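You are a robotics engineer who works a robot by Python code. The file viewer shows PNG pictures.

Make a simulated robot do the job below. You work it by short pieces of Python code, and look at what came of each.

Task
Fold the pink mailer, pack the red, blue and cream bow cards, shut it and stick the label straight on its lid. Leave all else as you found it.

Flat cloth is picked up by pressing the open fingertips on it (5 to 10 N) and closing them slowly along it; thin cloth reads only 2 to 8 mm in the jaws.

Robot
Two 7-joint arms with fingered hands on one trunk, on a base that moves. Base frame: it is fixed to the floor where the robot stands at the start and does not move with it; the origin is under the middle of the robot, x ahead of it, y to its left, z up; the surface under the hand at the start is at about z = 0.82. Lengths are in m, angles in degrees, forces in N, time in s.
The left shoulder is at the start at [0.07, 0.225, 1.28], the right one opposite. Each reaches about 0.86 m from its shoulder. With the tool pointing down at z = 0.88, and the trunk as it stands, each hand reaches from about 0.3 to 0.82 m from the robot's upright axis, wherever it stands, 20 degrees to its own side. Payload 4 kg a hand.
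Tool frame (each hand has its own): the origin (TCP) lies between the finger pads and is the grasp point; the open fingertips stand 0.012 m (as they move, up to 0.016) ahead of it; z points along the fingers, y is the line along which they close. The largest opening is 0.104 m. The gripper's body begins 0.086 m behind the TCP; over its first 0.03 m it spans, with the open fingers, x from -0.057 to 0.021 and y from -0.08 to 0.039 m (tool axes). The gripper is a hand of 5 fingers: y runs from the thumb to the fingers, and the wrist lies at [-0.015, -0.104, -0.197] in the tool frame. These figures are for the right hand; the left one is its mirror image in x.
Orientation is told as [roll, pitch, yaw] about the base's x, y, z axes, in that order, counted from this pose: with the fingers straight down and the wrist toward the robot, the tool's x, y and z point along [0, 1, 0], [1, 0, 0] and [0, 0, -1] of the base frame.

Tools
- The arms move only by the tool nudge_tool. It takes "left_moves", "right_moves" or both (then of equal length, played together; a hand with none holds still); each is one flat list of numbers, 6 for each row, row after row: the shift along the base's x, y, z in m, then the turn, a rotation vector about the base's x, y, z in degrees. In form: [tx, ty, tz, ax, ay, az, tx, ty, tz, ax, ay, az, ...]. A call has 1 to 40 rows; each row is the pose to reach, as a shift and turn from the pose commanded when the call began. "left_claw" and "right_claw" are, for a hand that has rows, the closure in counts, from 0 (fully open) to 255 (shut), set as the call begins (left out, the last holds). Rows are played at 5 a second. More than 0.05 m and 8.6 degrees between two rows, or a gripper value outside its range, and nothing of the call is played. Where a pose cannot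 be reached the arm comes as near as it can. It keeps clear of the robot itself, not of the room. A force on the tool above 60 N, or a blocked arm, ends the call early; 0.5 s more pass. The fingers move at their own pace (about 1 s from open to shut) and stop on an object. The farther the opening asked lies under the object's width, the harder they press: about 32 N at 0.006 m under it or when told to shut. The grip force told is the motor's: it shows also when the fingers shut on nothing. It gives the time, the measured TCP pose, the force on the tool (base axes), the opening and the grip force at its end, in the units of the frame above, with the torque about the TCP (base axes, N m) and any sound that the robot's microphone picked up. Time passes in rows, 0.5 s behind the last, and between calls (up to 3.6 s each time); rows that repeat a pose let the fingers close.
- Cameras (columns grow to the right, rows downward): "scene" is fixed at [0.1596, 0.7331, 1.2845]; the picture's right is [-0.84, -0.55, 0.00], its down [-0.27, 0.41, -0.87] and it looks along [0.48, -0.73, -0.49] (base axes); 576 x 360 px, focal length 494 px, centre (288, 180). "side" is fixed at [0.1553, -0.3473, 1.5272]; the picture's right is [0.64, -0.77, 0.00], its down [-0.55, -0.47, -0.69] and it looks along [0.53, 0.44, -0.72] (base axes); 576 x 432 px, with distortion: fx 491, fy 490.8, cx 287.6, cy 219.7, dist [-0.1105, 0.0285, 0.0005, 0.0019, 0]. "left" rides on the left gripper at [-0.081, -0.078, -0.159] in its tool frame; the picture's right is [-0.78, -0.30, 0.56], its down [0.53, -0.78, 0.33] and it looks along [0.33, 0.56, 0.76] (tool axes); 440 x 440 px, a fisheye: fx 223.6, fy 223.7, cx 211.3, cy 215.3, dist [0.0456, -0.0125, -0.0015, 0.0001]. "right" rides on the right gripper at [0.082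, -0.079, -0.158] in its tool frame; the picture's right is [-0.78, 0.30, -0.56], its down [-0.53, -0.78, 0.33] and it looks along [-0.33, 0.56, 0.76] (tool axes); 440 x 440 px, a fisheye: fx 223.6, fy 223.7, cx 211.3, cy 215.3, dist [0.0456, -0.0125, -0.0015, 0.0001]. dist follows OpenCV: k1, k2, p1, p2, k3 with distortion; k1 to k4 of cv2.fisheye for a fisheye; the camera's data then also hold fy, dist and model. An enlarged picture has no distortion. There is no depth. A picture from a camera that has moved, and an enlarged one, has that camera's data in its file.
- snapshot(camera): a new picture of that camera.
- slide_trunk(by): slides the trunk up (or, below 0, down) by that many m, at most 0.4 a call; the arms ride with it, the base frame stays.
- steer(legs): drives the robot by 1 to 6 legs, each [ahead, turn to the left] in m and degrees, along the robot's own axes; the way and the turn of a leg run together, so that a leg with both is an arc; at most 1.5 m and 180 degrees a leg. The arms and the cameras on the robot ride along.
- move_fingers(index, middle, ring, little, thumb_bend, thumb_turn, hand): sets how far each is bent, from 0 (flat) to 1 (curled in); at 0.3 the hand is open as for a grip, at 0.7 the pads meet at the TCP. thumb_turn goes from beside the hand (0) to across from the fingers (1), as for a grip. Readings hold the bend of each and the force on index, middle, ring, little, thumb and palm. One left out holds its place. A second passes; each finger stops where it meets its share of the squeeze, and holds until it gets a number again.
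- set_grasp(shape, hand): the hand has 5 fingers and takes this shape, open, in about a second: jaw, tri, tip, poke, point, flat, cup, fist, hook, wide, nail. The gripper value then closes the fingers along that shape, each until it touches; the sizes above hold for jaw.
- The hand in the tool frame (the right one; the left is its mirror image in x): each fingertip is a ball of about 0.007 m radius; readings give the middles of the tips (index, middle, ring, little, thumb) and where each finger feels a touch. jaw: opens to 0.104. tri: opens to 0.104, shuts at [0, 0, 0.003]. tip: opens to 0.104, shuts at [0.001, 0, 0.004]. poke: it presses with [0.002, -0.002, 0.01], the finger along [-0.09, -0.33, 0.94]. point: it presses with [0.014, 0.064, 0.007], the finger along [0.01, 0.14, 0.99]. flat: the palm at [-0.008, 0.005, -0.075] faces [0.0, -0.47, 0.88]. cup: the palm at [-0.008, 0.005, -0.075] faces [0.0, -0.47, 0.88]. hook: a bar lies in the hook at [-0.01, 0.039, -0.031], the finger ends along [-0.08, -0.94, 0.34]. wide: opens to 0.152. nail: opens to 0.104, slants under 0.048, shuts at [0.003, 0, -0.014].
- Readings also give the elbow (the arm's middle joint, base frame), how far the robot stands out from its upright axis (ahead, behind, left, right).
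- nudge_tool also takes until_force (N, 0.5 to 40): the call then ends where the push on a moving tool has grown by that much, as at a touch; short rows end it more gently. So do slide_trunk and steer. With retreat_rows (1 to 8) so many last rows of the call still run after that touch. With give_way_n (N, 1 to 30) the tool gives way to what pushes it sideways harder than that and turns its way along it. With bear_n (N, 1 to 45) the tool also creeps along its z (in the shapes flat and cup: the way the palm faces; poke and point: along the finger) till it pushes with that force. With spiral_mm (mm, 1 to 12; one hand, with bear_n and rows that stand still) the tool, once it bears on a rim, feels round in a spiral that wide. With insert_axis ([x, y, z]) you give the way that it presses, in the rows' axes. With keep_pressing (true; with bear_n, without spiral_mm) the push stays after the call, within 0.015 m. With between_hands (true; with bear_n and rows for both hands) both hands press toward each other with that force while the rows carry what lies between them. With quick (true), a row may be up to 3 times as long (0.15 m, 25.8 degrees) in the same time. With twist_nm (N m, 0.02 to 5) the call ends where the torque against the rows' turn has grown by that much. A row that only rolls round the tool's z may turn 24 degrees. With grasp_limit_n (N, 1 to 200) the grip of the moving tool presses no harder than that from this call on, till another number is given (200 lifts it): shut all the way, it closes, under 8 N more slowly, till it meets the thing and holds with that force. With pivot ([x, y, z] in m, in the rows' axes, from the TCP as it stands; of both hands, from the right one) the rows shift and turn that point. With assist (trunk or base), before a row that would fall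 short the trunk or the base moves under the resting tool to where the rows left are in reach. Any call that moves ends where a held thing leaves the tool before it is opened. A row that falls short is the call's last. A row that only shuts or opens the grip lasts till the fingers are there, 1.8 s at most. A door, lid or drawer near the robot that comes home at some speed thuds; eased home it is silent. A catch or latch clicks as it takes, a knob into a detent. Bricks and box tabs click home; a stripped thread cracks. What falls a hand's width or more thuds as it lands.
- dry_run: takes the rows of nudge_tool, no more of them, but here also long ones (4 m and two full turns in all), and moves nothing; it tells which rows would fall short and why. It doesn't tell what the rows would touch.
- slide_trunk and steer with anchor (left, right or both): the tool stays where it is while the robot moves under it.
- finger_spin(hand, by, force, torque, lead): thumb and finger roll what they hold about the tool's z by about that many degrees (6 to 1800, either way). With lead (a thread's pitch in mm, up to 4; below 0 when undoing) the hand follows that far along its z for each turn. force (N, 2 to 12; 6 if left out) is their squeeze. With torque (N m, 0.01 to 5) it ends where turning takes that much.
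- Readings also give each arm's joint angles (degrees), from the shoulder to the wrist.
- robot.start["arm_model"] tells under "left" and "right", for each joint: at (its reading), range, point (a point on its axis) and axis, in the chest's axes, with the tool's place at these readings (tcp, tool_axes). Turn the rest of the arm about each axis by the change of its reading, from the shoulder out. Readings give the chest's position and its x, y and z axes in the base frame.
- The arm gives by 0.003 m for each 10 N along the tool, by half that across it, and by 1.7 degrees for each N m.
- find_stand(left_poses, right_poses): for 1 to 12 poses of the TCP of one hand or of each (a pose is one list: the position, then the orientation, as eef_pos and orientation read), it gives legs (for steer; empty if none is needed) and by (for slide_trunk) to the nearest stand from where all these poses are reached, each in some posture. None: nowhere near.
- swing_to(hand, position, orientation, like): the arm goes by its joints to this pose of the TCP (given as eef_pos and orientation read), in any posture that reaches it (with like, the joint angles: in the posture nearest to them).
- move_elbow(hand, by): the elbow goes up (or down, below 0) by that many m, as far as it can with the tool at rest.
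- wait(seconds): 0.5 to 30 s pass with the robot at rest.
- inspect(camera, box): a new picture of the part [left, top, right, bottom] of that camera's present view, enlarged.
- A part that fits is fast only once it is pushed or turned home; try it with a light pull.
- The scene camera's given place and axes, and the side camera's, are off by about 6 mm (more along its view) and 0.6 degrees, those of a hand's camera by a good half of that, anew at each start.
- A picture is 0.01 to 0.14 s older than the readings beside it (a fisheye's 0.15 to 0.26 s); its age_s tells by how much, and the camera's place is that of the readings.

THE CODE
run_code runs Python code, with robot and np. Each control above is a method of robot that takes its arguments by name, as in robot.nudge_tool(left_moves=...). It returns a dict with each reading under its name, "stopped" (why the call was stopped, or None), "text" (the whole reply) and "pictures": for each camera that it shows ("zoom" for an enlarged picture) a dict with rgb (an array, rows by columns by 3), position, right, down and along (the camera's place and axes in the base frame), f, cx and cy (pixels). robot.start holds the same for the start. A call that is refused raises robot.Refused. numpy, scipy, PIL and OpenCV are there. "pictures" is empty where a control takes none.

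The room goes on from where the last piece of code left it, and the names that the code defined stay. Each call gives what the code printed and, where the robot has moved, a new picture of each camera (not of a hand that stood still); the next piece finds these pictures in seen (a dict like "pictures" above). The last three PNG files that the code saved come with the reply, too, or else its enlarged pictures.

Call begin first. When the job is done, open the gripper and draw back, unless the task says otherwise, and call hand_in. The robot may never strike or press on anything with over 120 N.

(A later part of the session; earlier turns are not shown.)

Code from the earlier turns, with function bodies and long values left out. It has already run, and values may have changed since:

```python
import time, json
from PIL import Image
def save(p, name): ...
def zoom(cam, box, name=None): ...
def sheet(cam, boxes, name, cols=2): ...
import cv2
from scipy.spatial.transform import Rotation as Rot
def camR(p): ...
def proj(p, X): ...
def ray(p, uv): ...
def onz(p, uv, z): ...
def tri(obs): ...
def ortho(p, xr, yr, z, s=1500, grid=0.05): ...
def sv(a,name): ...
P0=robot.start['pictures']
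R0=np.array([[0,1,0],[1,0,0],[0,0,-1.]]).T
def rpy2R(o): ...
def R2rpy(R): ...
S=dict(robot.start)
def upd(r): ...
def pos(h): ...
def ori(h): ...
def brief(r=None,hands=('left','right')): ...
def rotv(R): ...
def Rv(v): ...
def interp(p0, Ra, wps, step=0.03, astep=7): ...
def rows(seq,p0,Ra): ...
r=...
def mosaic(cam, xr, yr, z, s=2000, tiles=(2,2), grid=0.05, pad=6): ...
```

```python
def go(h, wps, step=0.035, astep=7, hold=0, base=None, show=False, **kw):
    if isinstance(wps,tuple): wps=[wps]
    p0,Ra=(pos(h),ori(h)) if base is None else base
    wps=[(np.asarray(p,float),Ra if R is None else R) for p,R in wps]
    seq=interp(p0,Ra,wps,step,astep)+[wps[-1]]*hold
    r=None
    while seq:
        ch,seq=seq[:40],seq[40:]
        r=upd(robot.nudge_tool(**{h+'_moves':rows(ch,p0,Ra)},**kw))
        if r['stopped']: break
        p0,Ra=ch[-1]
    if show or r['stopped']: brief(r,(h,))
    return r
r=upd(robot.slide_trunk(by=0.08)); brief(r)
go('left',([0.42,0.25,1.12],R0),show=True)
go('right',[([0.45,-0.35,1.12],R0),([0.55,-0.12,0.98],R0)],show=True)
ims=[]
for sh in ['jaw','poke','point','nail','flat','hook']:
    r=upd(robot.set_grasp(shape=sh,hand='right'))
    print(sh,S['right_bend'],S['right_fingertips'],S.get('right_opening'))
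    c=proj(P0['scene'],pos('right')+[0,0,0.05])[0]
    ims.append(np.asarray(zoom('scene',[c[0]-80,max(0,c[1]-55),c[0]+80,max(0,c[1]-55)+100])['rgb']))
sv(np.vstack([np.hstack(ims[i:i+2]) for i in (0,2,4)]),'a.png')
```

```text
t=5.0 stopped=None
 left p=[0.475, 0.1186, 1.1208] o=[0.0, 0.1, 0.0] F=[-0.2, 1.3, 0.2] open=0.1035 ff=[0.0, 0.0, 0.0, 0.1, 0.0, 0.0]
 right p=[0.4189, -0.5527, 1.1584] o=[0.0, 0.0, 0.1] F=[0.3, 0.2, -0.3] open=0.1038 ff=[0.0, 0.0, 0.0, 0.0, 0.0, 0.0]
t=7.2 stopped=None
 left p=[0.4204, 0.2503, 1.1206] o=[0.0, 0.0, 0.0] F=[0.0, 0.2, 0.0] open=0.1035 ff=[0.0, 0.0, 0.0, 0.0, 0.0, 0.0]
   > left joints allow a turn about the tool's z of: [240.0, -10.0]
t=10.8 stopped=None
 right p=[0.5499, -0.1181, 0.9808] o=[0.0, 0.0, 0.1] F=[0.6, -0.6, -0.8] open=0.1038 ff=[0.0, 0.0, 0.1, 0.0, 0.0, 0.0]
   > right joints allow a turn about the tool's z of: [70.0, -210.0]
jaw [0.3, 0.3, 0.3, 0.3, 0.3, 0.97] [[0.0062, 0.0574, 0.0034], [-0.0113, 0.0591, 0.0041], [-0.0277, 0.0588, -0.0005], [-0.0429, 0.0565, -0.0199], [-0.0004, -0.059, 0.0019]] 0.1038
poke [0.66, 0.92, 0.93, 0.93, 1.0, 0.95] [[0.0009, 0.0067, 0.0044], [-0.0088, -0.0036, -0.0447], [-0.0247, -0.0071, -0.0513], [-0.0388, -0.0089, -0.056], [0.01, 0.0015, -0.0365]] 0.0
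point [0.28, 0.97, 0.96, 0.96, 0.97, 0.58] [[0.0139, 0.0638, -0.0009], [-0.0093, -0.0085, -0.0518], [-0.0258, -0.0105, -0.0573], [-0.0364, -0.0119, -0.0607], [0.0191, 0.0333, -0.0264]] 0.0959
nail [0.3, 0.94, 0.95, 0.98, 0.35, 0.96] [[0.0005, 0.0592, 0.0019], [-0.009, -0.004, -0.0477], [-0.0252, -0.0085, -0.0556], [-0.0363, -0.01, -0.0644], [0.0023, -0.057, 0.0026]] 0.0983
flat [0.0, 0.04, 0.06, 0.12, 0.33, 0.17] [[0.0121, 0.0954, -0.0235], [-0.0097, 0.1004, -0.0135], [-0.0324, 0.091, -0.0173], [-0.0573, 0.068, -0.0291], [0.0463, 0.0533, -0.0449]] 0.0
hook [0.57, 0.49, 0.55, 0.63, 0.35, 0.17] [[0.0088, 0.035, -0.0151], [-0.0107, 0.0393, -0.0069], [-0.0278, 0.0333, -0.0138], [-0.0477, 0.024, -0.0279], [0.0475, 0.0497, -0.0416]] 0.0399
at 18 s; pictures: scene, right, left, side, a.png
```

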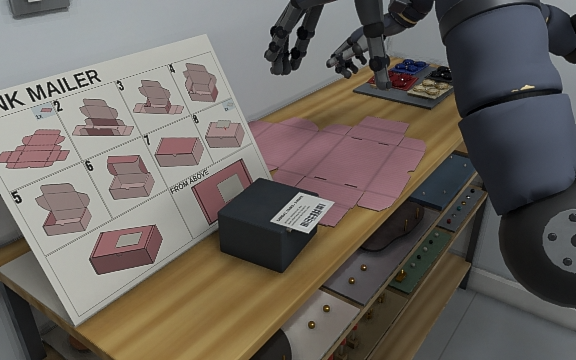

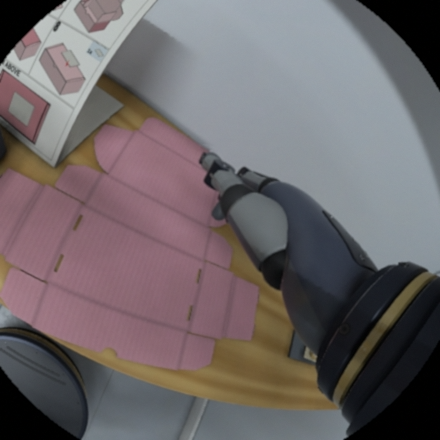

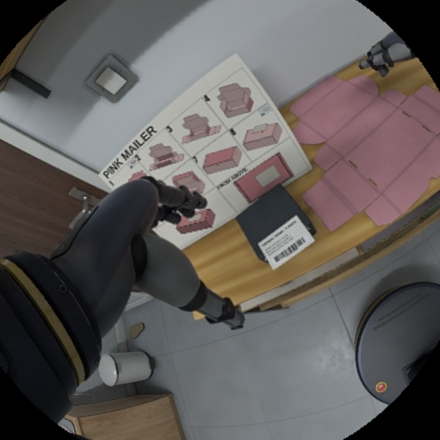

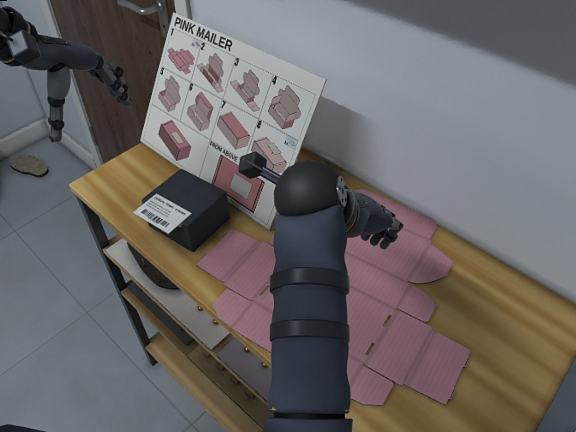

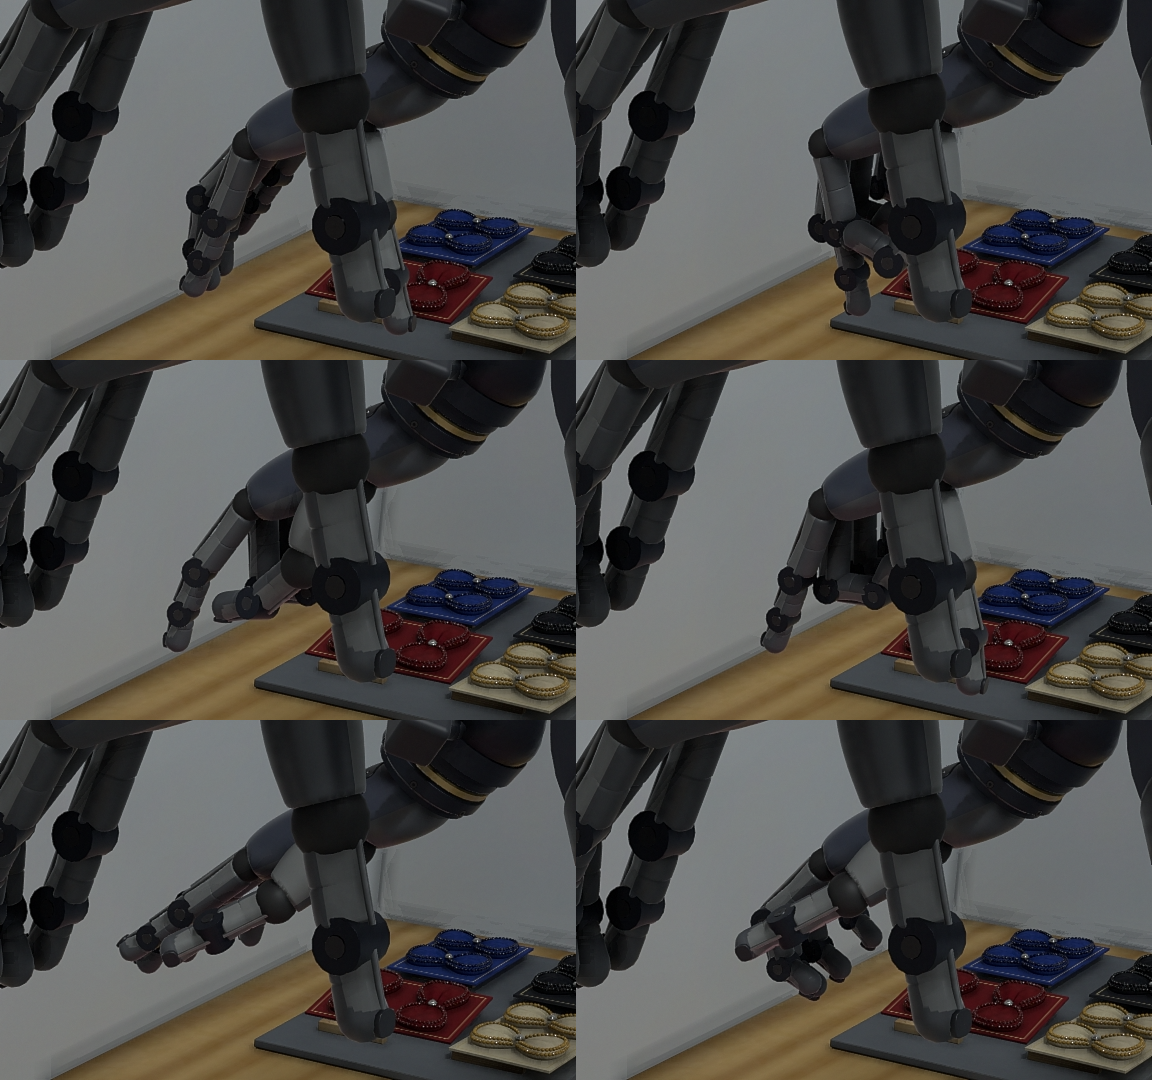

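```python
def px2xy(c,r): return (0.87-r/2200,0.2-c/2200)
FE=[(411,647),(427,785),(860,596),(876,733),(675,945),(908,933),(444,986),(1185,748),(1158,513),(130,869),(102,634),(256,261),(923,185),(799,148),(372,192),(970,420),(264,502),(1022,880),(318,961),(1008,517),(250,602),(835,392),(392,442)]
FE=np.array([list(px2xy(*f))+[0.822] for f in FE])
go('right',([0.45,-0.45,1.1],R0))
upd(robot.set_grasp(shape='flat',hand='right')); upd(robot.set_grasp(shape='flat',hand='left'))
def pinkness(a):
    a=a.astype(np.float32); return (a[...,2]+a[...,0]*0.3-1.3*a[...,1])/(a.sum(2)/3+20)
def patch(cam,X,half,s=3000,base=None):
    uv=proj(base,X)[0]; h,w=base['rgb'].shape[:2]
    if not(12<uv[0]<w-12 and 12<uv[1]<h-12): return None,None
    if cam in('left','right') and np.hypot(uv[0]-211,uv[1]-215)>225: return None,None
    uvs=proj(base,[X+[a,b,0] for a in(-half,half) for b in(-half,half)])
    b=[max(0,uvs[:,0].min()-5),max(0,uvs[:,1].min()-5),min(w,uvs[:,0].max()+5),min(h,uvs[:,1].max()+5)]
    try: p=zoom(cam,b)
    except Exception as e: return None,None
    return ortho(p,(X[0]-half,X[0]+half),(X[1]-half,X[1]+half),X[2],s,0),p
bs=robot.snapshot(camera='side')['pictures']['side']
t0=time.time()
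REF=[patch('side',X,0.014,base=bs)[0] for X in FE]
print(time.time()-t0)
OBS=[]
def observe(cam):
    b=robot.snapshot(camera=cam)['pictures'][cam]; n=0
    for i,X in enumerate(FE):
        o,p=patch(cam,X,0.036,base=b)
        if o is None: continue
        m=cv2.matchTemplate(cv2.GaussianBlur(pinkness(o),(0,0),2),cv2.GaussianBlur(pinkness(REF[i]),(0,0),2),cv2.TM_CCOEFF_NORMED)
        _,mx,_,loc=cv2.minMaxLoc(m)
        if mx<0.85: continue
        c0=(m.shape[1]-1)/2; r0=(m.shape[0]-1)/2
        Y=X+[-(loc[1]-r0)/3000,-(loc[0]-c0)/3000,0]
        d=Y-np.asarray(b['position']); d/=np.linalg.norm(d)
        OBS.append(dict(cam=cam,i=i,d=camR(b)@d,pos=np.asarray(b['position'],float),R=camR(b),mx=mx,Y=Y)); n+=1
    return n
for X,i in zip(FE,range(99)):
    d=X-np.asarray(bs['position']); d/=np.linalg.norm(d)
    OBS.append(dict(cam='side',i=i,d=camR(bs)@d,pos=np.asarray(bs['position'],float),R=camR(bs),mx=1,Y=X))
print(observe('scene'),observe('left'),observe('right'),time.time()-t0)
for p,o in [([0.5,-0.1,1.05],[0,0,0]),([0.45,-0.15,0.97],[0,0,30]),([0.6,-0.1,1.0],[0,15,10]),([0.5,-0.3,1.0],[0,0,70]),([0.45,0.0,1.0],[0,-10,0])]:
    go('right',(p,rpy2R(o)),hold=1); print(S['right_eef_pos'],S['right_orientation'],observe('right'))
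go('right',([0.45,-0.42,1.1],R0))
print(time.time()-t0)
```

```text
8.206557989120483
18 15 13 27.95032811164856
[0.4983, -0.1011, 1.0519] [0.0, 0.0, -0.5] 21
[0.4518, -0.1487, 0.9701] [-0.1, 0.0, 30.3] 19
[0.5994, -0.102, 0.9983] [0.2, 15.2, 9.9] 19
[0.501, -0.2972, 1.0016] [-0.2, -0.4, 69.9] 20
[0.45, -0.0028, 0.999] [-0.1, -9.9, -0.2] 18
92.05985069274902
at 37 s; pictures: scene, right, left, side, 248_zoom.png, 249_zoom.png, 250_zoom.png
```

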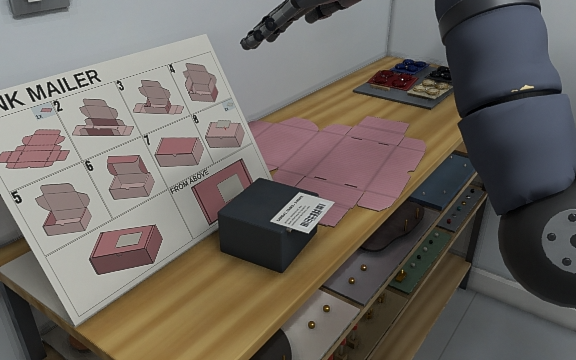

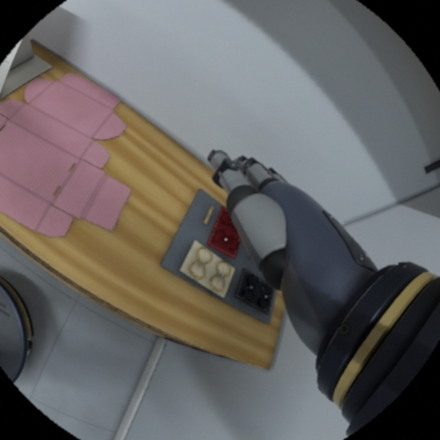

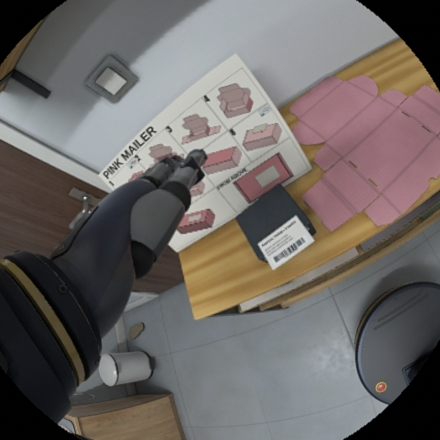

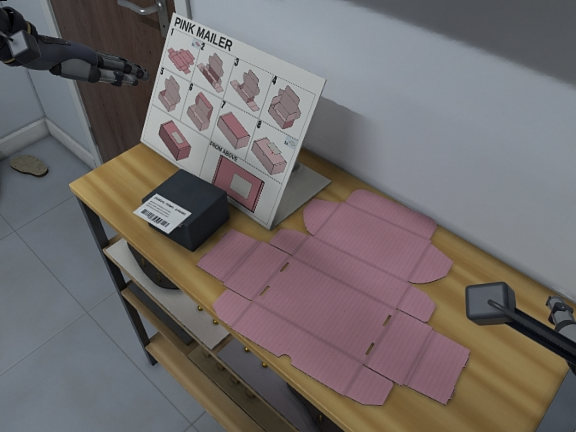

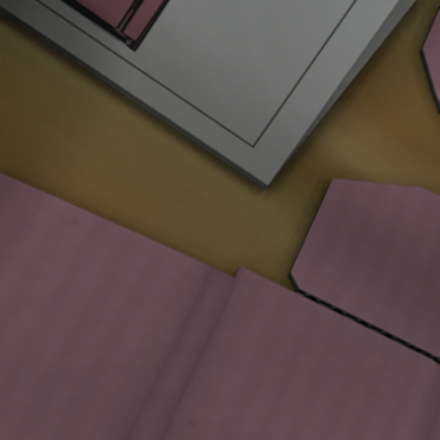

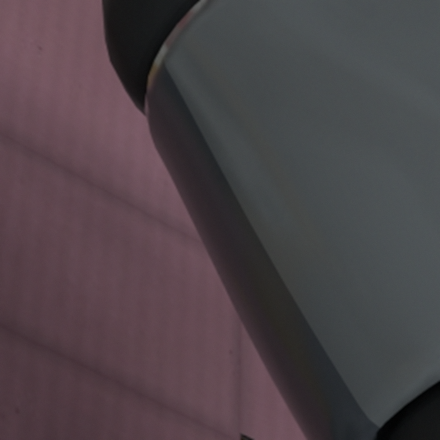

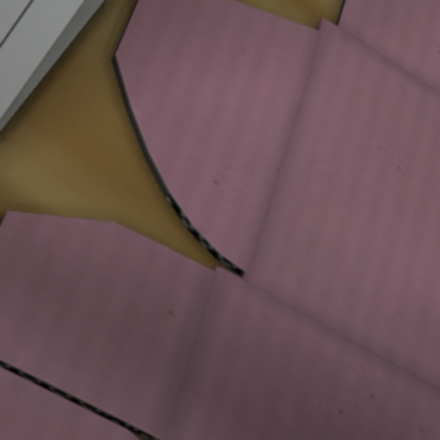

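```python
for p,o in [([0.42,0.1,1.08],[0,0,0]),([0.48,-0.05,1.0],[0,0,-10]),([0.45,-0.02,0.98],[0,0,-40]),([0.55,-0.15,1.02],[0,10,-20]),([0.45,0.05,1.02],[0,-10,-70])]:
    go('left',(p,rpy2R(o)),hold=1); print(S['left_eef_pos'],S['left_orientation'],observe('left'))
go('left',([0.38,0.25,1.1],R0))
from scipy.optimize import least_squares
cams=['left','right','side','scene']
def resid(x):
    out=[]; X=x[24:].reshape(-1,3)
    for o in OBS:
        k=cams.index(o['cam']); dt=x[6*k:6*k+3]; dr=x[6*k+3:6*k+6]
        p=o['pos']+o['R'].T@dt; d=o['R'].T@Rot.from_rotvec(dr).apply(o['d'])
        out+=list(np.cross(X[o['i']]-p,d)/0.001)
    for k in range(4):
        s=(0.0035,0.006) if k<2 else (0.006,0.01)
        out+=list(x[6*k:6*k+3]/s[0])+list(x[6*k+3:6*k+6]/s[1])
    return np.array(out)
x0=np.r_[np.zeros(24),FE.ravel()]
sol=least_squares(resid,x0,loss='soft_l1',x_scale=0.001)
x=sol.x; rr=resid(x)[:-24].reshape(-1,3); e=np.linalg.norm(rr,axis=1)
for k,c in enumerate(cams): print(c,x[6*k:6*k+3],np.degrees(x[6*k+3:6*k+6]),np.median([e[j] for j,o in enumerate(OBS) if o['cam']==c]))
XF=x[24:].reshape(-1,3); print(np.c_[XF,XF-FE])
sv(np.zeros((8,8,3),np.uint8),'a.png')
```

```text
[0.4206, 0.098, 1.0807] [0.0, 0.0, 0.0] 22
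[0.4793, -0.0471, 1.0002] [-0.1, 0.0, -10.1] 20
[0.4508, -0.0215, 0.9789] [0.0, 0.0, -40.0] 19
[0.5499, -0.1501, 1.0201] [-0.1, 9.8, -20.0] 20
[0.4503, 0.0495, 1.021] [0.3, -9.9, -69.9] 22
left [ 0.0069  0.0009 -0.0028] [-0.0014 -0.3355  0.1617] 0.7620043931531203
right [ 0.0027 -0.0006  0.0056] [ 0.148  -0.0682  0.2112] 0.7440262818696863
side [-0.0004  0.0055  0.004 ] [-0.3097 -0.0229 -0.0119] 0.2388547934489392
scene [ 0.0004 -0.008   0.0027] [-0.5778 -0.3228 -0.0919] 0.3967046399608085
[[ 0.5672  0.0068  0.8197 -0.0087 -0.0064 -0.0023]
 [ 0.5053 -0.0004  0.8198 -0.0079 -0.0063 -0.0022]
 [ 0.5909 -0.1947  0.819  -0.0082 -0.0038 -0.003 ]
 [ 0.5295 -0.2019  0.8188 -0.0073 -0.0037 -0.0032]
 [ 0.4337 -0.1112  0.8191 -0.0068 -0.0044 -0.0029]
 [ 0.4397 -0.2161  0.8182 -0.0063 -0.0034 -0.0038]
 [ 0.4157 -0.0084  0.8205 -0.0061 -0.0066 -0.0015]
 [ 0.5233 -0.3415  0.8186 -0.0067 -0.0029 -0.0034]
 [ 0.6287 -0.3292  0.8187 -0.0081 -0.0029 -0.0033]
 [ 0.4673  0.1329  0.8197 -0.0077 -0.0081 -0.0023]
 [ 0.5725  0.145   0.82   -0.0093 -0.0086 -0.002 ]
 [ 0.7401  0.0761  0.8195 -0.0112 -0.0075 -0.0025]
 [ 0.7755 -0.2235  0.8194 -0.0104 -0.0039 -0.0026]
 [ 0.7923 -0.1677  0.8192 -0.0105 -0.0045 -0.0028]
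 [ 0.7709  0.0244  0.8203 -0.0118 -0.0065 -0.0017]
 [ 0.67   -0.2446  0.8192 -0.0091 -0.0037 -0.0028]
 [ 0.6318  0.0727  0.8198 -0.01   -0.0073 -0.0022]
 [ 0.4638 -0.2678  0.8189 -0.0062 -0.0033 -0.0031]
 [ 0.4267  0.049   0.8193 -0.0065 -0.0065 -0.0027]
 [ 0.6268 -0.2617  0.8182 -0.0082 -0.0035 -0.0038]
 [ 0.5871  0.0792  0.8196 -0.0093 -0.0072 -0.0024]
 [ 0.683  -0.1837  0.8186 -0.0088 -0.0042 -0.0034]
 [ 0.6593  0.0156  0.8194 -0.0098 -0.0062 -0.0026]]
at 49 s; pictures: scene, left, side, a.png
```

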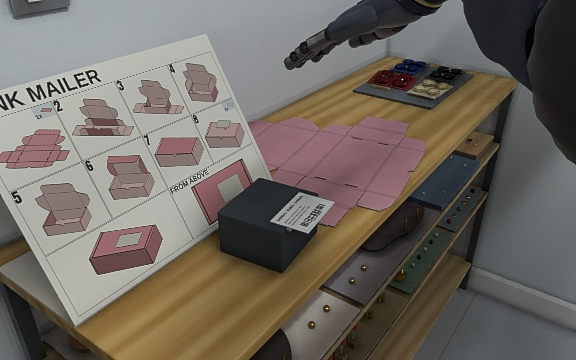

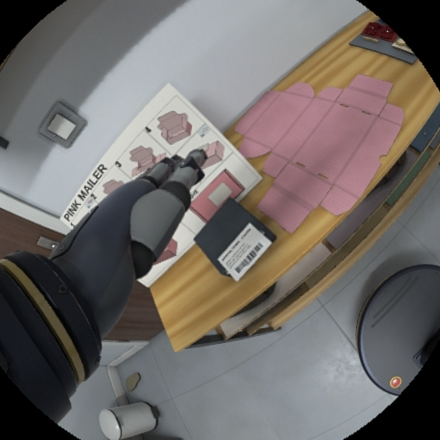

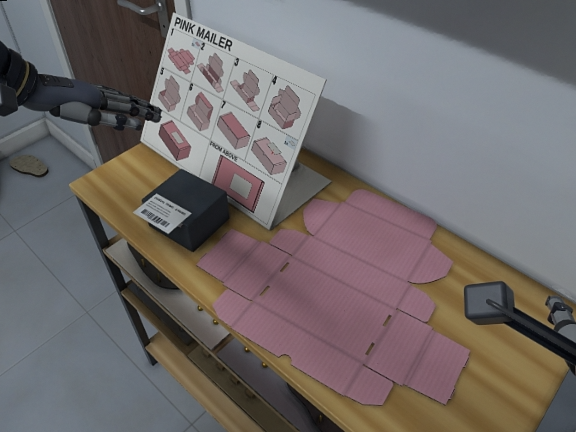

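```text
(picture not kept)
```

```python
CAL={c:(x[6*k:6*k+3].copy(),x[6*k+3:6*k+6].copy()) for k,c in enumerate(cams)}
def fix(p,cam):
    if p.get('fixed'): return p
    q=dict(p); R=camR(p); dt,dr=CAL[cam]
    q['position']=np.asarray(p['position'],float)+R.T@dt
    Rn=(R.T@Rot.from_rotvec(dr).as_matrix()).T
    q['right'],q['down'],q['along']=Rn; q['fixed']=True; q['cam']=cam
    return q
def zoom(cam, box, name=None):
    r=robot.inspect(camera=cam, box=[int(round(b)) for b in box]); p=fix(r['pictures']['zoom'],cam)
    if name: save(p,name)
    return p
def snap(cam): return fix(robot.snapshot(camera=cam)['pictures'][cam],cam)
# general planar rectification: frame origin O, axes U (image up), V (image left)
def rect(p,O,U,V,ur,vr,s=2000,grid=0.02):
    H=int((ur[1]-ur[0])*s); W=int((vr[1]-vr[0])*s)
    us=ur[1]-(np.arange(H)+.5)/s; vs=vr[1]-(np.arange(W)+.5)/s
    Vv,Uu=np.meshgrid(vs,us); P=np.asarray(O)+Uu.reshape(-1,1)*np.asarray(U)+Vv.reshape(-1,1)*np.asarray(V)
    uv=proj(p,P).astype(np.float32)
    out=cv2.remap(np.asarray(p['rgb']).astype(np.uint8),uv[:,0].reshape(H,W),uv[:,1].reshape(H,W),cv2.INTER_CUBIC)
    return out
def drawgrid(out,ur,vr,s,grid):
    out=np.ascontiguousarray(out)
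    for u in np.arange(np.ceil(ur[0]/grid)*grid,ur[1],grid):
        r=int((ur[1]-u)*s); cv2.putText(out,'%d'%round(u*1000),(2,r+4),0,0.38,(0,255,255),1)
        for v in np.arange(np.ceil(vr[0]/grid)*grid,vr[1],grid):
            c=int((vr[1]-v)*s); cv2.drawMarker(out,(c,r),(0,255,255),cv2.MARKER_CROSS,3,1)
    for v in np.arange(np.ceil(vr[0]/grid)*grid,vr[1],grid):
        c=int((vr[1]-v)*s); cv2.putText(out,'%d'%round(v*1000),(c-12,12),0,0.38,(0,255,255),1)
    return out
def mos(cam,O,U,V,ur,vr,s=2000,tiles=(2,2),grid=0.02,pad=6,gain=1.0):
    base=snap(cam); O=np.asarray(O,float);U=np.asarray(U,float);V=np.asarray(V,float)
    H=int((ur[1]-ur[0])*s); W=int((vr[1]-vr[0])*s); out=np.zeros((H,W,3),np.uint8)
    xs=np.linspace(ur[1],ur[0],tiles[0]+1); ys=np.linspace(vr[1],vr[0],tiles[1]+1)
    h,w=base['rgb'].shape[:2]
    for i in range(tiles[0]):
        for j in range(tiles[1]):
            uv=proj(base,[O+a*U+b*V for a in np.linspace(xs[i],xs[i+1],3) for b in np.linspace(ys[j],ys[j+1],3)])
            b=[max(0,uv[:,0].min()-pad),max(0,uv[:,1].min()-pad),min(w,uv[:,0].max()+pad),min(h,uv[:,1].max()+pad)]
            if b[2]-b[0]<8 or b[3]-b[1]<8: continue
            o=rect(zoom(cam,b),O,U,V,ur,vr,s)
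            r0,r1=int((ur[1]-xs[i])*s),int((ur[1]-xs[i+1])*s); c0,c1=int((vr[1]-ys[j])*s),int((vr[1]-ys[j+1])*s)
            out[r0:r1,c0:c1]=o[r0:r1,c0:c1]
    if gain!=1: out=np.clip(out*float(gain),0,255).astype(np.uint8)
    return drawgrid(out,ur,vr,s,grid) if grid else out
BO=XF[:4].mean(0); v=(XF[0]+XF[1]-XF[2]-XF[3])/2; v[2]=0; v/=np.linalg.norm(v); Byaw=np.degrees(np.arctan2(-v[0],v[1]))
print(BO,Byaw)
def Baxes(yaw): 
    a=np.radians(yaw); return np.array([np.cos(a),np.sin(a),0]),np.array([-np.sin(a),np.cos(a),0])
BU,BV=Baxes(Byaw)
print(np.c_[(XF-BO)@BU,(XF-BO)@BV]*1000)
sv(mos('side',BO,BU,BV,(-0.16,0.33),(-0.26,0.28),2500,(3,3),gain=1.4),'a.png')
```

```text
[ 0.5482 -0.0975  0.8193] 6.790617155224979
[[  31.1608  101.3741]
 [ -31.1608  101.5288]
 [  30.9251 -101.5049]
 [ -30.9251 -101.3981]
 [-115.3679    0.0006]
 [-121.8285 -104.8717]
 [-121.02    104.1592]
 [ -53.6024 -239.3104]
 [  52.5175 -239.5837]
 [ -53.1614  238.3614]
 [  52.7817  237.9782]
 [ 211.09    149.7602]
 [ 210.7679 -151.8956]
 [ 234.0409  -98.5005]
 [ 235.5267   94.7414]
 [ 103.5581 -160.4185]
 [ 103.1643  159.1473]
 [-103.9348 -159.1077]
 [-103.3785  159.8435]
 [  58.6098 -172.2474]
 [  59.4867  170.8669]
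 [ 123.6288 -101.5022]
 [ 123.6942   99.2596]]
at 49 s; pictures: a.png
```

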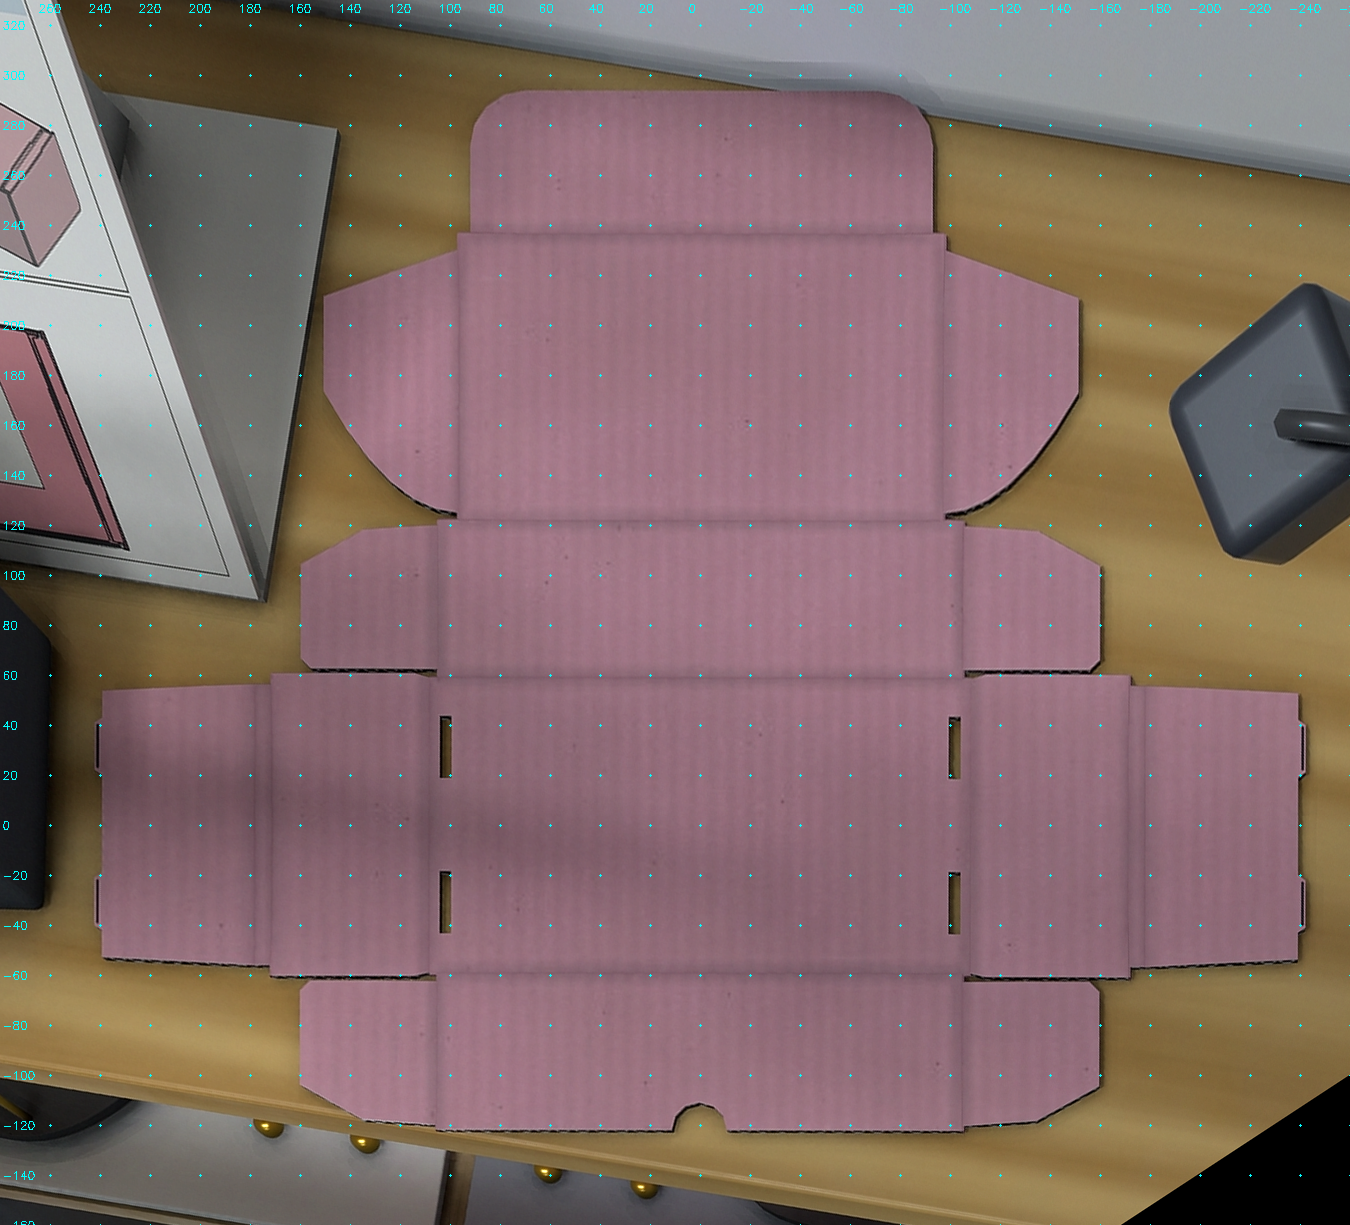

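```python
def look(cam,X,half,name=None,gain=1.0,base=None):
    b=base or snap(cam); uv=proj(b,X)[0]; d=np.linalg.norm(np.asarray(X)-b['position']); r=half/d*b['f']
    h,w=b['rgb'].shape[:2]; a=w/h
    rx,ry=min(r*a,w/2),min(r,h/2)
    cx=np.clip(uv[0],rx,w-rx); cy=np.clip(uv[1],ry,h-ry)
    p=zoom(cam,[cx-rx,cy-ry,cx+rx,cy+ry])
    if gain!=1: p['rgb']=np.clip(np.asarray(p['rgb'])*float(gain),0,255).astype(np.uint8)
    if name: save(p,name)
    return p
def tile(ims,name,cols=2):
    ims=[np.asarray(i['rgb']) if isinstance(i,dict) else i for i in ims]
    h=max(i.shape[0] for i in ims); w=max(i.shape[1] for i in ims); n=(len(ims)+cols-1)//cols
    out=np.zeros((n*h,cols*w,3),np.uint8)
    for k,i in enumerate(ims): out[(k//cols)*h:(k//cols)*h+i.shape[0],(k%cols)*w:(k%cols)*w+i.shape[1]]=i
    sv(out,name)
def claw(h,c,n=1,**kw): return upd(robot.nudge_tool(**{h+'_moves':[0]*6*n,h+'_claw':int(c)},**kw))
def shape(h,s): return upd(robot.set_grasp(shape=s,hand=h))
def fingers(h,**kw): return upd(robot.move_fingers(hand=h,**kw))
def tips(h): return pos(h)+np.array(S[h+'_fingertips'])@ori(h).T
go('right',([0.45,-0.1,1.2],rpy2R([0,-10,-10])),show=True)
go('left',([0.33,0.33,0.98],rpy2R([0,-20,0])),show=True)
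shape('right','nail'); ims=[]
for c in (0,100,140,180,220,255):
    claw('right',c,3); print(c,S['right_opening'],S['right_bend'],S['right_fingertips'][0],S['right_fingertips'][4])
    ims.append(look('scene',pos('right')+[0,0,0.035],0.06,gain=1.5))
tile(ims,'a.png')
```

```text
t=51.7 stopped=None
 right p=[0.4487, -0.0952, 1.1988] o=[-0.2, -10.2, -10.2] F=[-0.2, 0.2, 0.3] open=0.0958 ff=[0.0, 0.0, 0.0, 0.0, 0.0, 0.0]
   > right joints allow a turn about the tool's z of: [60.0, -270.0]
t=52.4 stopped=None
 left p=[0.3934, 0.2163, 1.0802] o=[-0.8, -1.8, -12.7] F=[0.3, -0.8, 0.6] open=0.0961 ff=[0.0, 0.0, 0.0, 0.0, 0.0, 0.1]
   > left hand out of reach, approached as far as the arm can: row 1 (row 1: joint 4 at its end (1 is at the shoulder); short by 0.03 m and 4.0 degrees)
   > left joints allow a turn about the tool's z of: [240.0, 0.0]
0 0.0964 [0.32, 0.93, 0.95, 0.96, 0.3, 0.97] [0.0009, 0.0579, 0.0017] [0.0, -0.06, 0.0013]
100 0.0632 [0.48, 0.93, 0.95, 0.96, 0.39, 1.0] [0.0001, 0.0384, -0.0021] [0.0003, -0.0395, -0.0023]
140 0.0471 [0.6, 0.93, 0.95, 0.96, 0.39, 1.0] [0.0011, 0.0305, -0.0135] [0.0012, -0.031, -0.0148]
180 0.03 [0.7, 0.93, 0.95, 0.96, 0.5, 1.0] [0.0025, 0.0225, -0.0129] [0.0021, -0.0229, -0.0152]
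220 0.0137 [0.73, 0.93, 0.95, 0.96, 0.5, 1.0] [0.003, 0.0139, -0.014] [0.0032, -0.0148, -0.015]
255 0.0 [0.77, 0.96, 0.98, 0.99, 0.5, 1.0] [0.0049, 0.0017, -0.014] [0.0015, -0.0067, -0.0156]
at 63 s; pictures: scene, right, left, side, a.png
```

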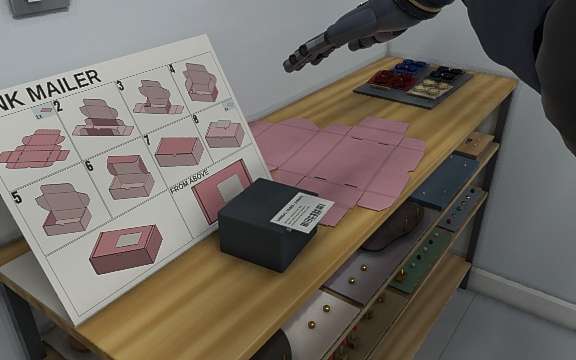

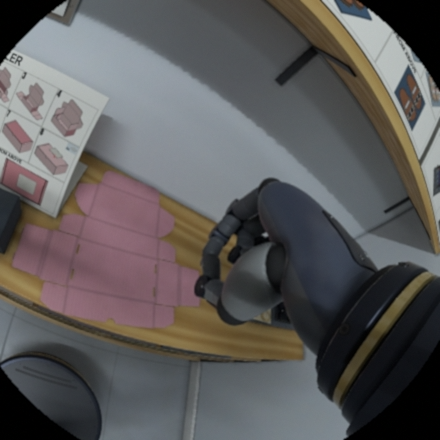

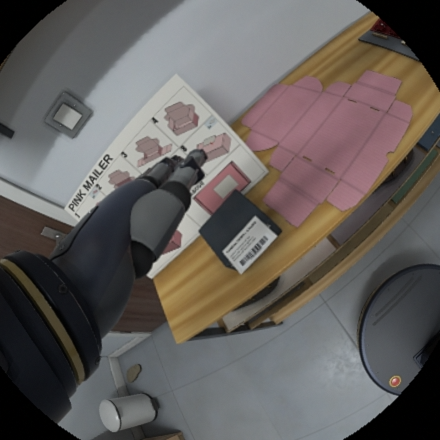

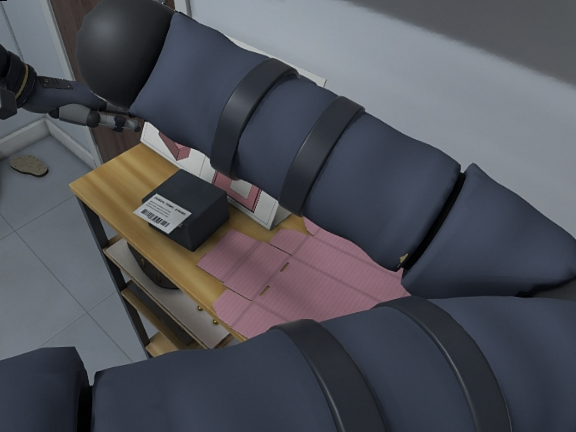

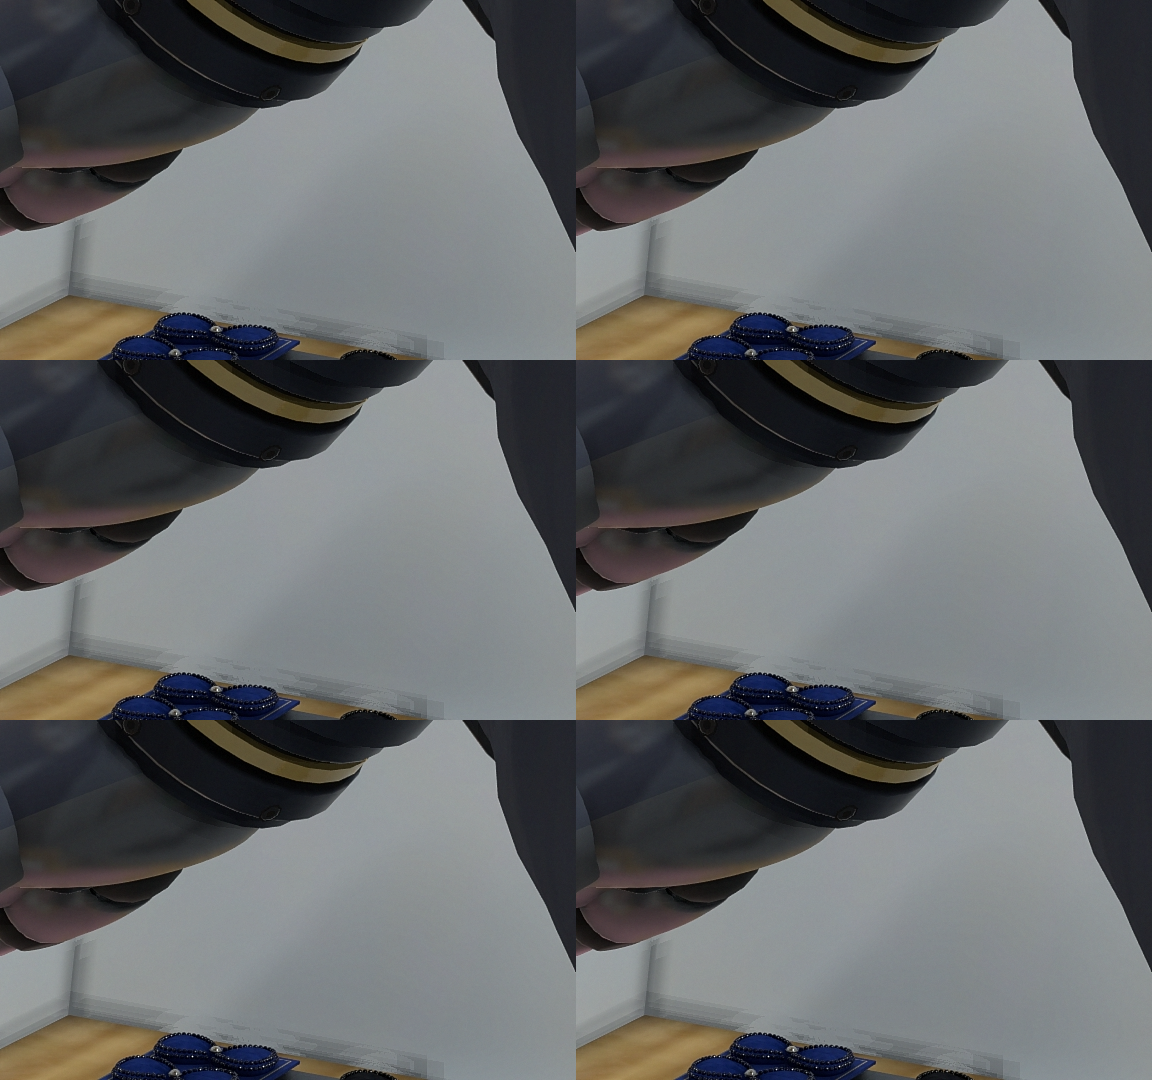

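```python
AM=robot.start['arm_model']
def fk(h,q,chest=None,full=False):
    m=AM[h]; R=np.eye(3); t=np.zeros(3); pts=[]
    for i in range(7):
        a=np.array(m['axis'][i]); a=a/np.linalg.norm(a); p=np.array(m['point'][i])
        pts.append(R@p+t)
        Ri=Rot.from_rotvec(a*np.radians(q[i]-m['at'][i])).as_matrix()
        t=R@(p-Ri@p)+t; R=R@Ri
    cp,cR=chest if chest is not None else (np.array(S['chest position']),np.array(S['chest axes']).T)
    P=cp+cR@(R@np.array(m['tcp'])+t); RR=cR@R@np.array(m['tool_axes']).T
    if full: return P,RR,cp+np.array(pts)@cR.T
    return P,RR
def ik(h,p,R,q0=None,chest=None,w=0.002,margin=1):
    q0=np.array(S[h+'_joint angles'] if q0 is None else q0,float); rg=np.array(AM[h]['range'])
    lo,hi=rg[:,0]+margin,rg[:,1]-margin
    def f(q):
        P,RR=fk(h,q,chest); return np.r_[(P-p)*1000,rotv(RR@R.T)*2,(q-q0)*w]
    s=least_squares(f,np.clip(q0,lo+.01,hi-.01),bounds=(lo,hi),max_nfev=60); r=f(s.x)
    return s.x,np.linalg.norm(r[:3]),np.linalg.norm(r[3:6])/2
for h in('left','right'): print(fk(h,S[h+'_joint angles'])[0],pos(h),S[h+'_joint angles'])
def bad(r): return bool(r['stopped']) or 'out of reach' in r['text']
def go(h, wps, step=0.035, astep=7, hold=0, base=None, show=False, **kw):
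    if isinstance(wps,tuple): wps=[wps]
    p0,Ra=(pos(h),ori(h)) if base is None else base
    wps=[(np.asarray(p,float),Ra if R is None else R) for p,R in wps]
    seq=interp(p0,Ra,wps,step,astep)+[wps[-1]]*hold
    r=None
    while seq:
        ch,seq=seq[:40],seq[40:]
        r=upd(robot.nudge_tool(**{h+'_moves':rows(ch,p0,Ra)},**kw))
        if bad(r): break
        p0,Ra=ch[-1]
    if show or bad(r): brief(r,(h,))
    return r
go('left',([0.42,0.36,1.15],rpy2R([0,-20,0])),show=True)
go('right',([0.5,0.0,0.93],rpy2R([0,0,20])),show=True)
ims=[]
for c in (0,100,140,220):
    claw('right',c,3)
    ims.append(look('scene',pos('right')+[0,0,0.03],0.055,gain=1.5))
tile(ims,'a.png')
```

```text
[0.3928 0.2162 1.0815] [0.3937 0.2164 1.0802] [25.2, 69.2, -42.2, 143.8, 36.1, -71.9, 55.1]
[ 0.4494 -0.0987  1.2001] [ 0.4508 -0.0988  1.1998] [76.9, 32.8, -73.7, 135.9, 39.8, -115.2, 93.8]
t=65.5 stopped=None
 left p=[0.3972, 0.2276, 1.0846] o=[-1.2, -2.9, -11.7] F=[0.5, -0.5, -0.2] open=0.0961 ff=[0.1, 0.0, 0.0, 0.0, 0.0, 0.1]
   > left hand out of reach, approached as far as the arm can: row 1 (row 1: joint 4 at its end (1 is at the shoulder); short by 0.022 m and 3.0 degrees)
   > left joints allow a turn about the tool's z of: [240.0, 0.0]
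t=67.9 stopped=None
 right p=[0.4988, -0.0015, 0.9298] o=[0.2, 0.2, 19.9] F=[0.6, -0.4, 0.2] open=0.0 ff=[0.1, 0.0, 0.0, 0.1, 0.1, 0.0]
   > right joints allow a turn about the tool's z of: [140.0, -40.0]
at 78 s; pictures: scene, right, left, side, a.png
```

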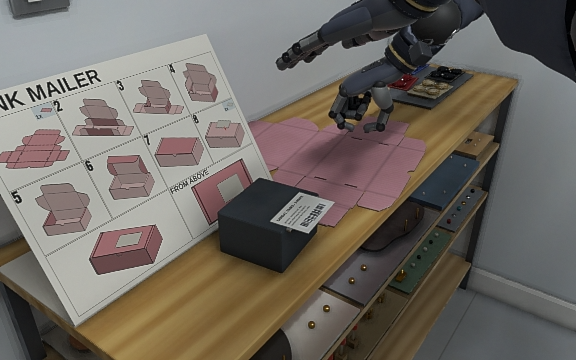

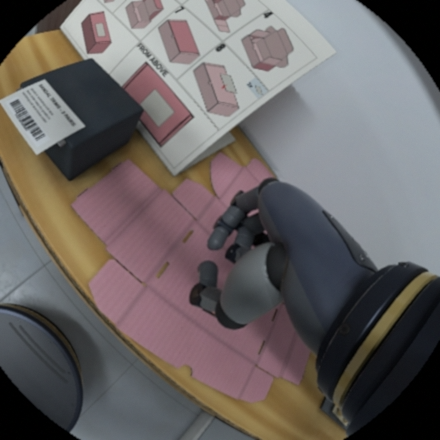

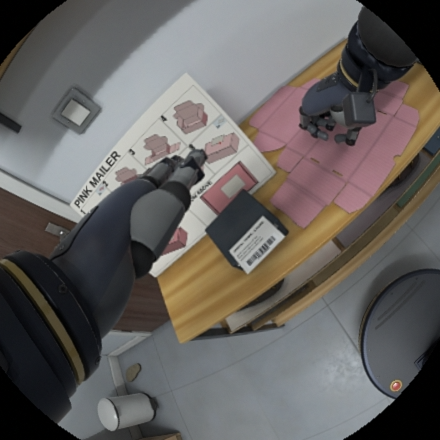

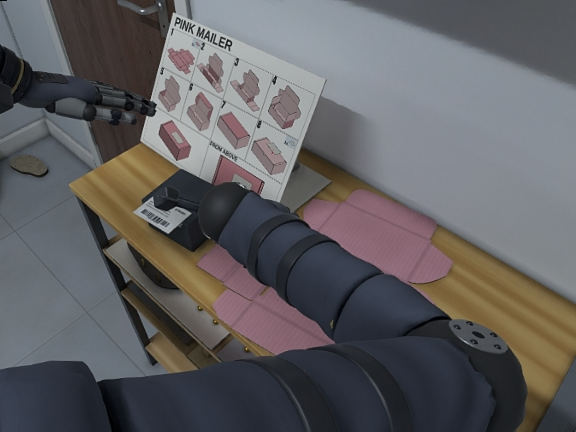

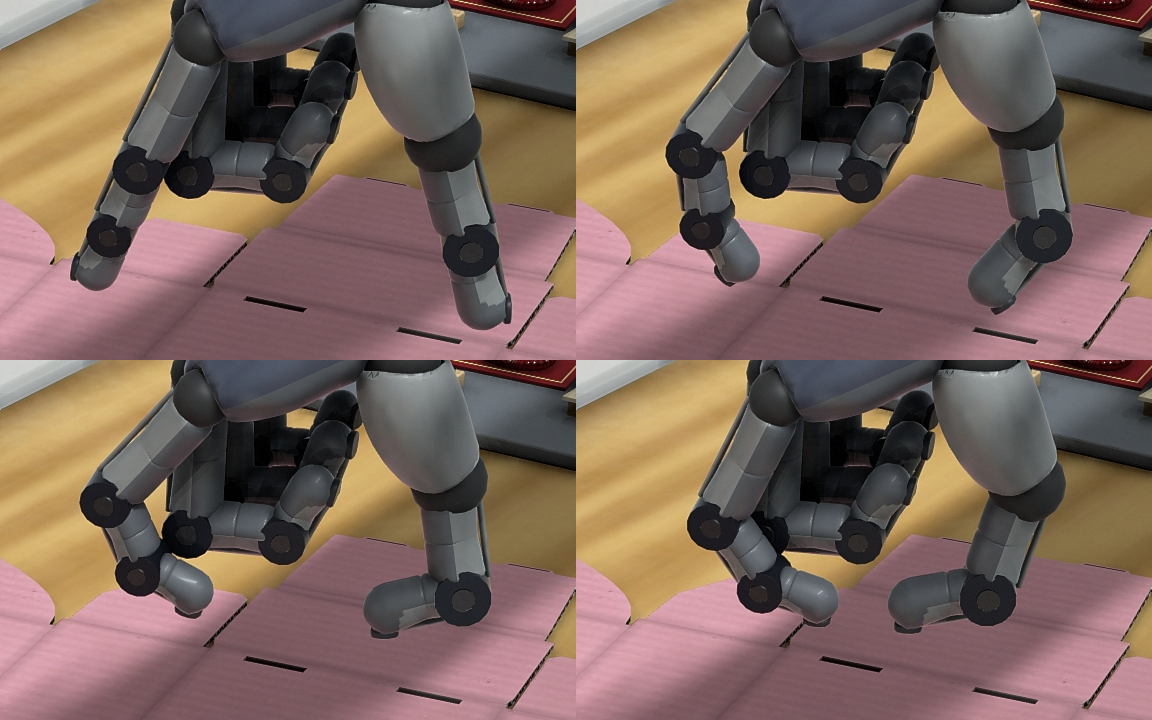

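```python
go('right',[([0.5,-0.05,1.05],rpy2R([0,0,10])),([0.42,-0.5,1.05],rpy2R([0,0,-10]))],show=True)
shape('right','jaw')
EX,EY,EZ=np.eye(3)
ZT=0.8175
sv(mos('side',[0,0,ZT],EX,EY,(0.34,0.92),(-0.5,0.6),1200,(2,3),grid=0.05,gain=1.3),'a.png')
```

```text
t=82.2 stopped=None
 right p=[0.4211, -0.499, 1.0499] o=[0.1, 0.0, -9.7] F=[0.2, -1.0, 0.5] open=0.014 ff=[0.1, 0.1, 0.0, 0.0, 0.0, 0.0]
   > right joints allow a turn about the tool's z of: [140.0, -10.0]
at 83 s; pictures: scene, right, side, a.png
```

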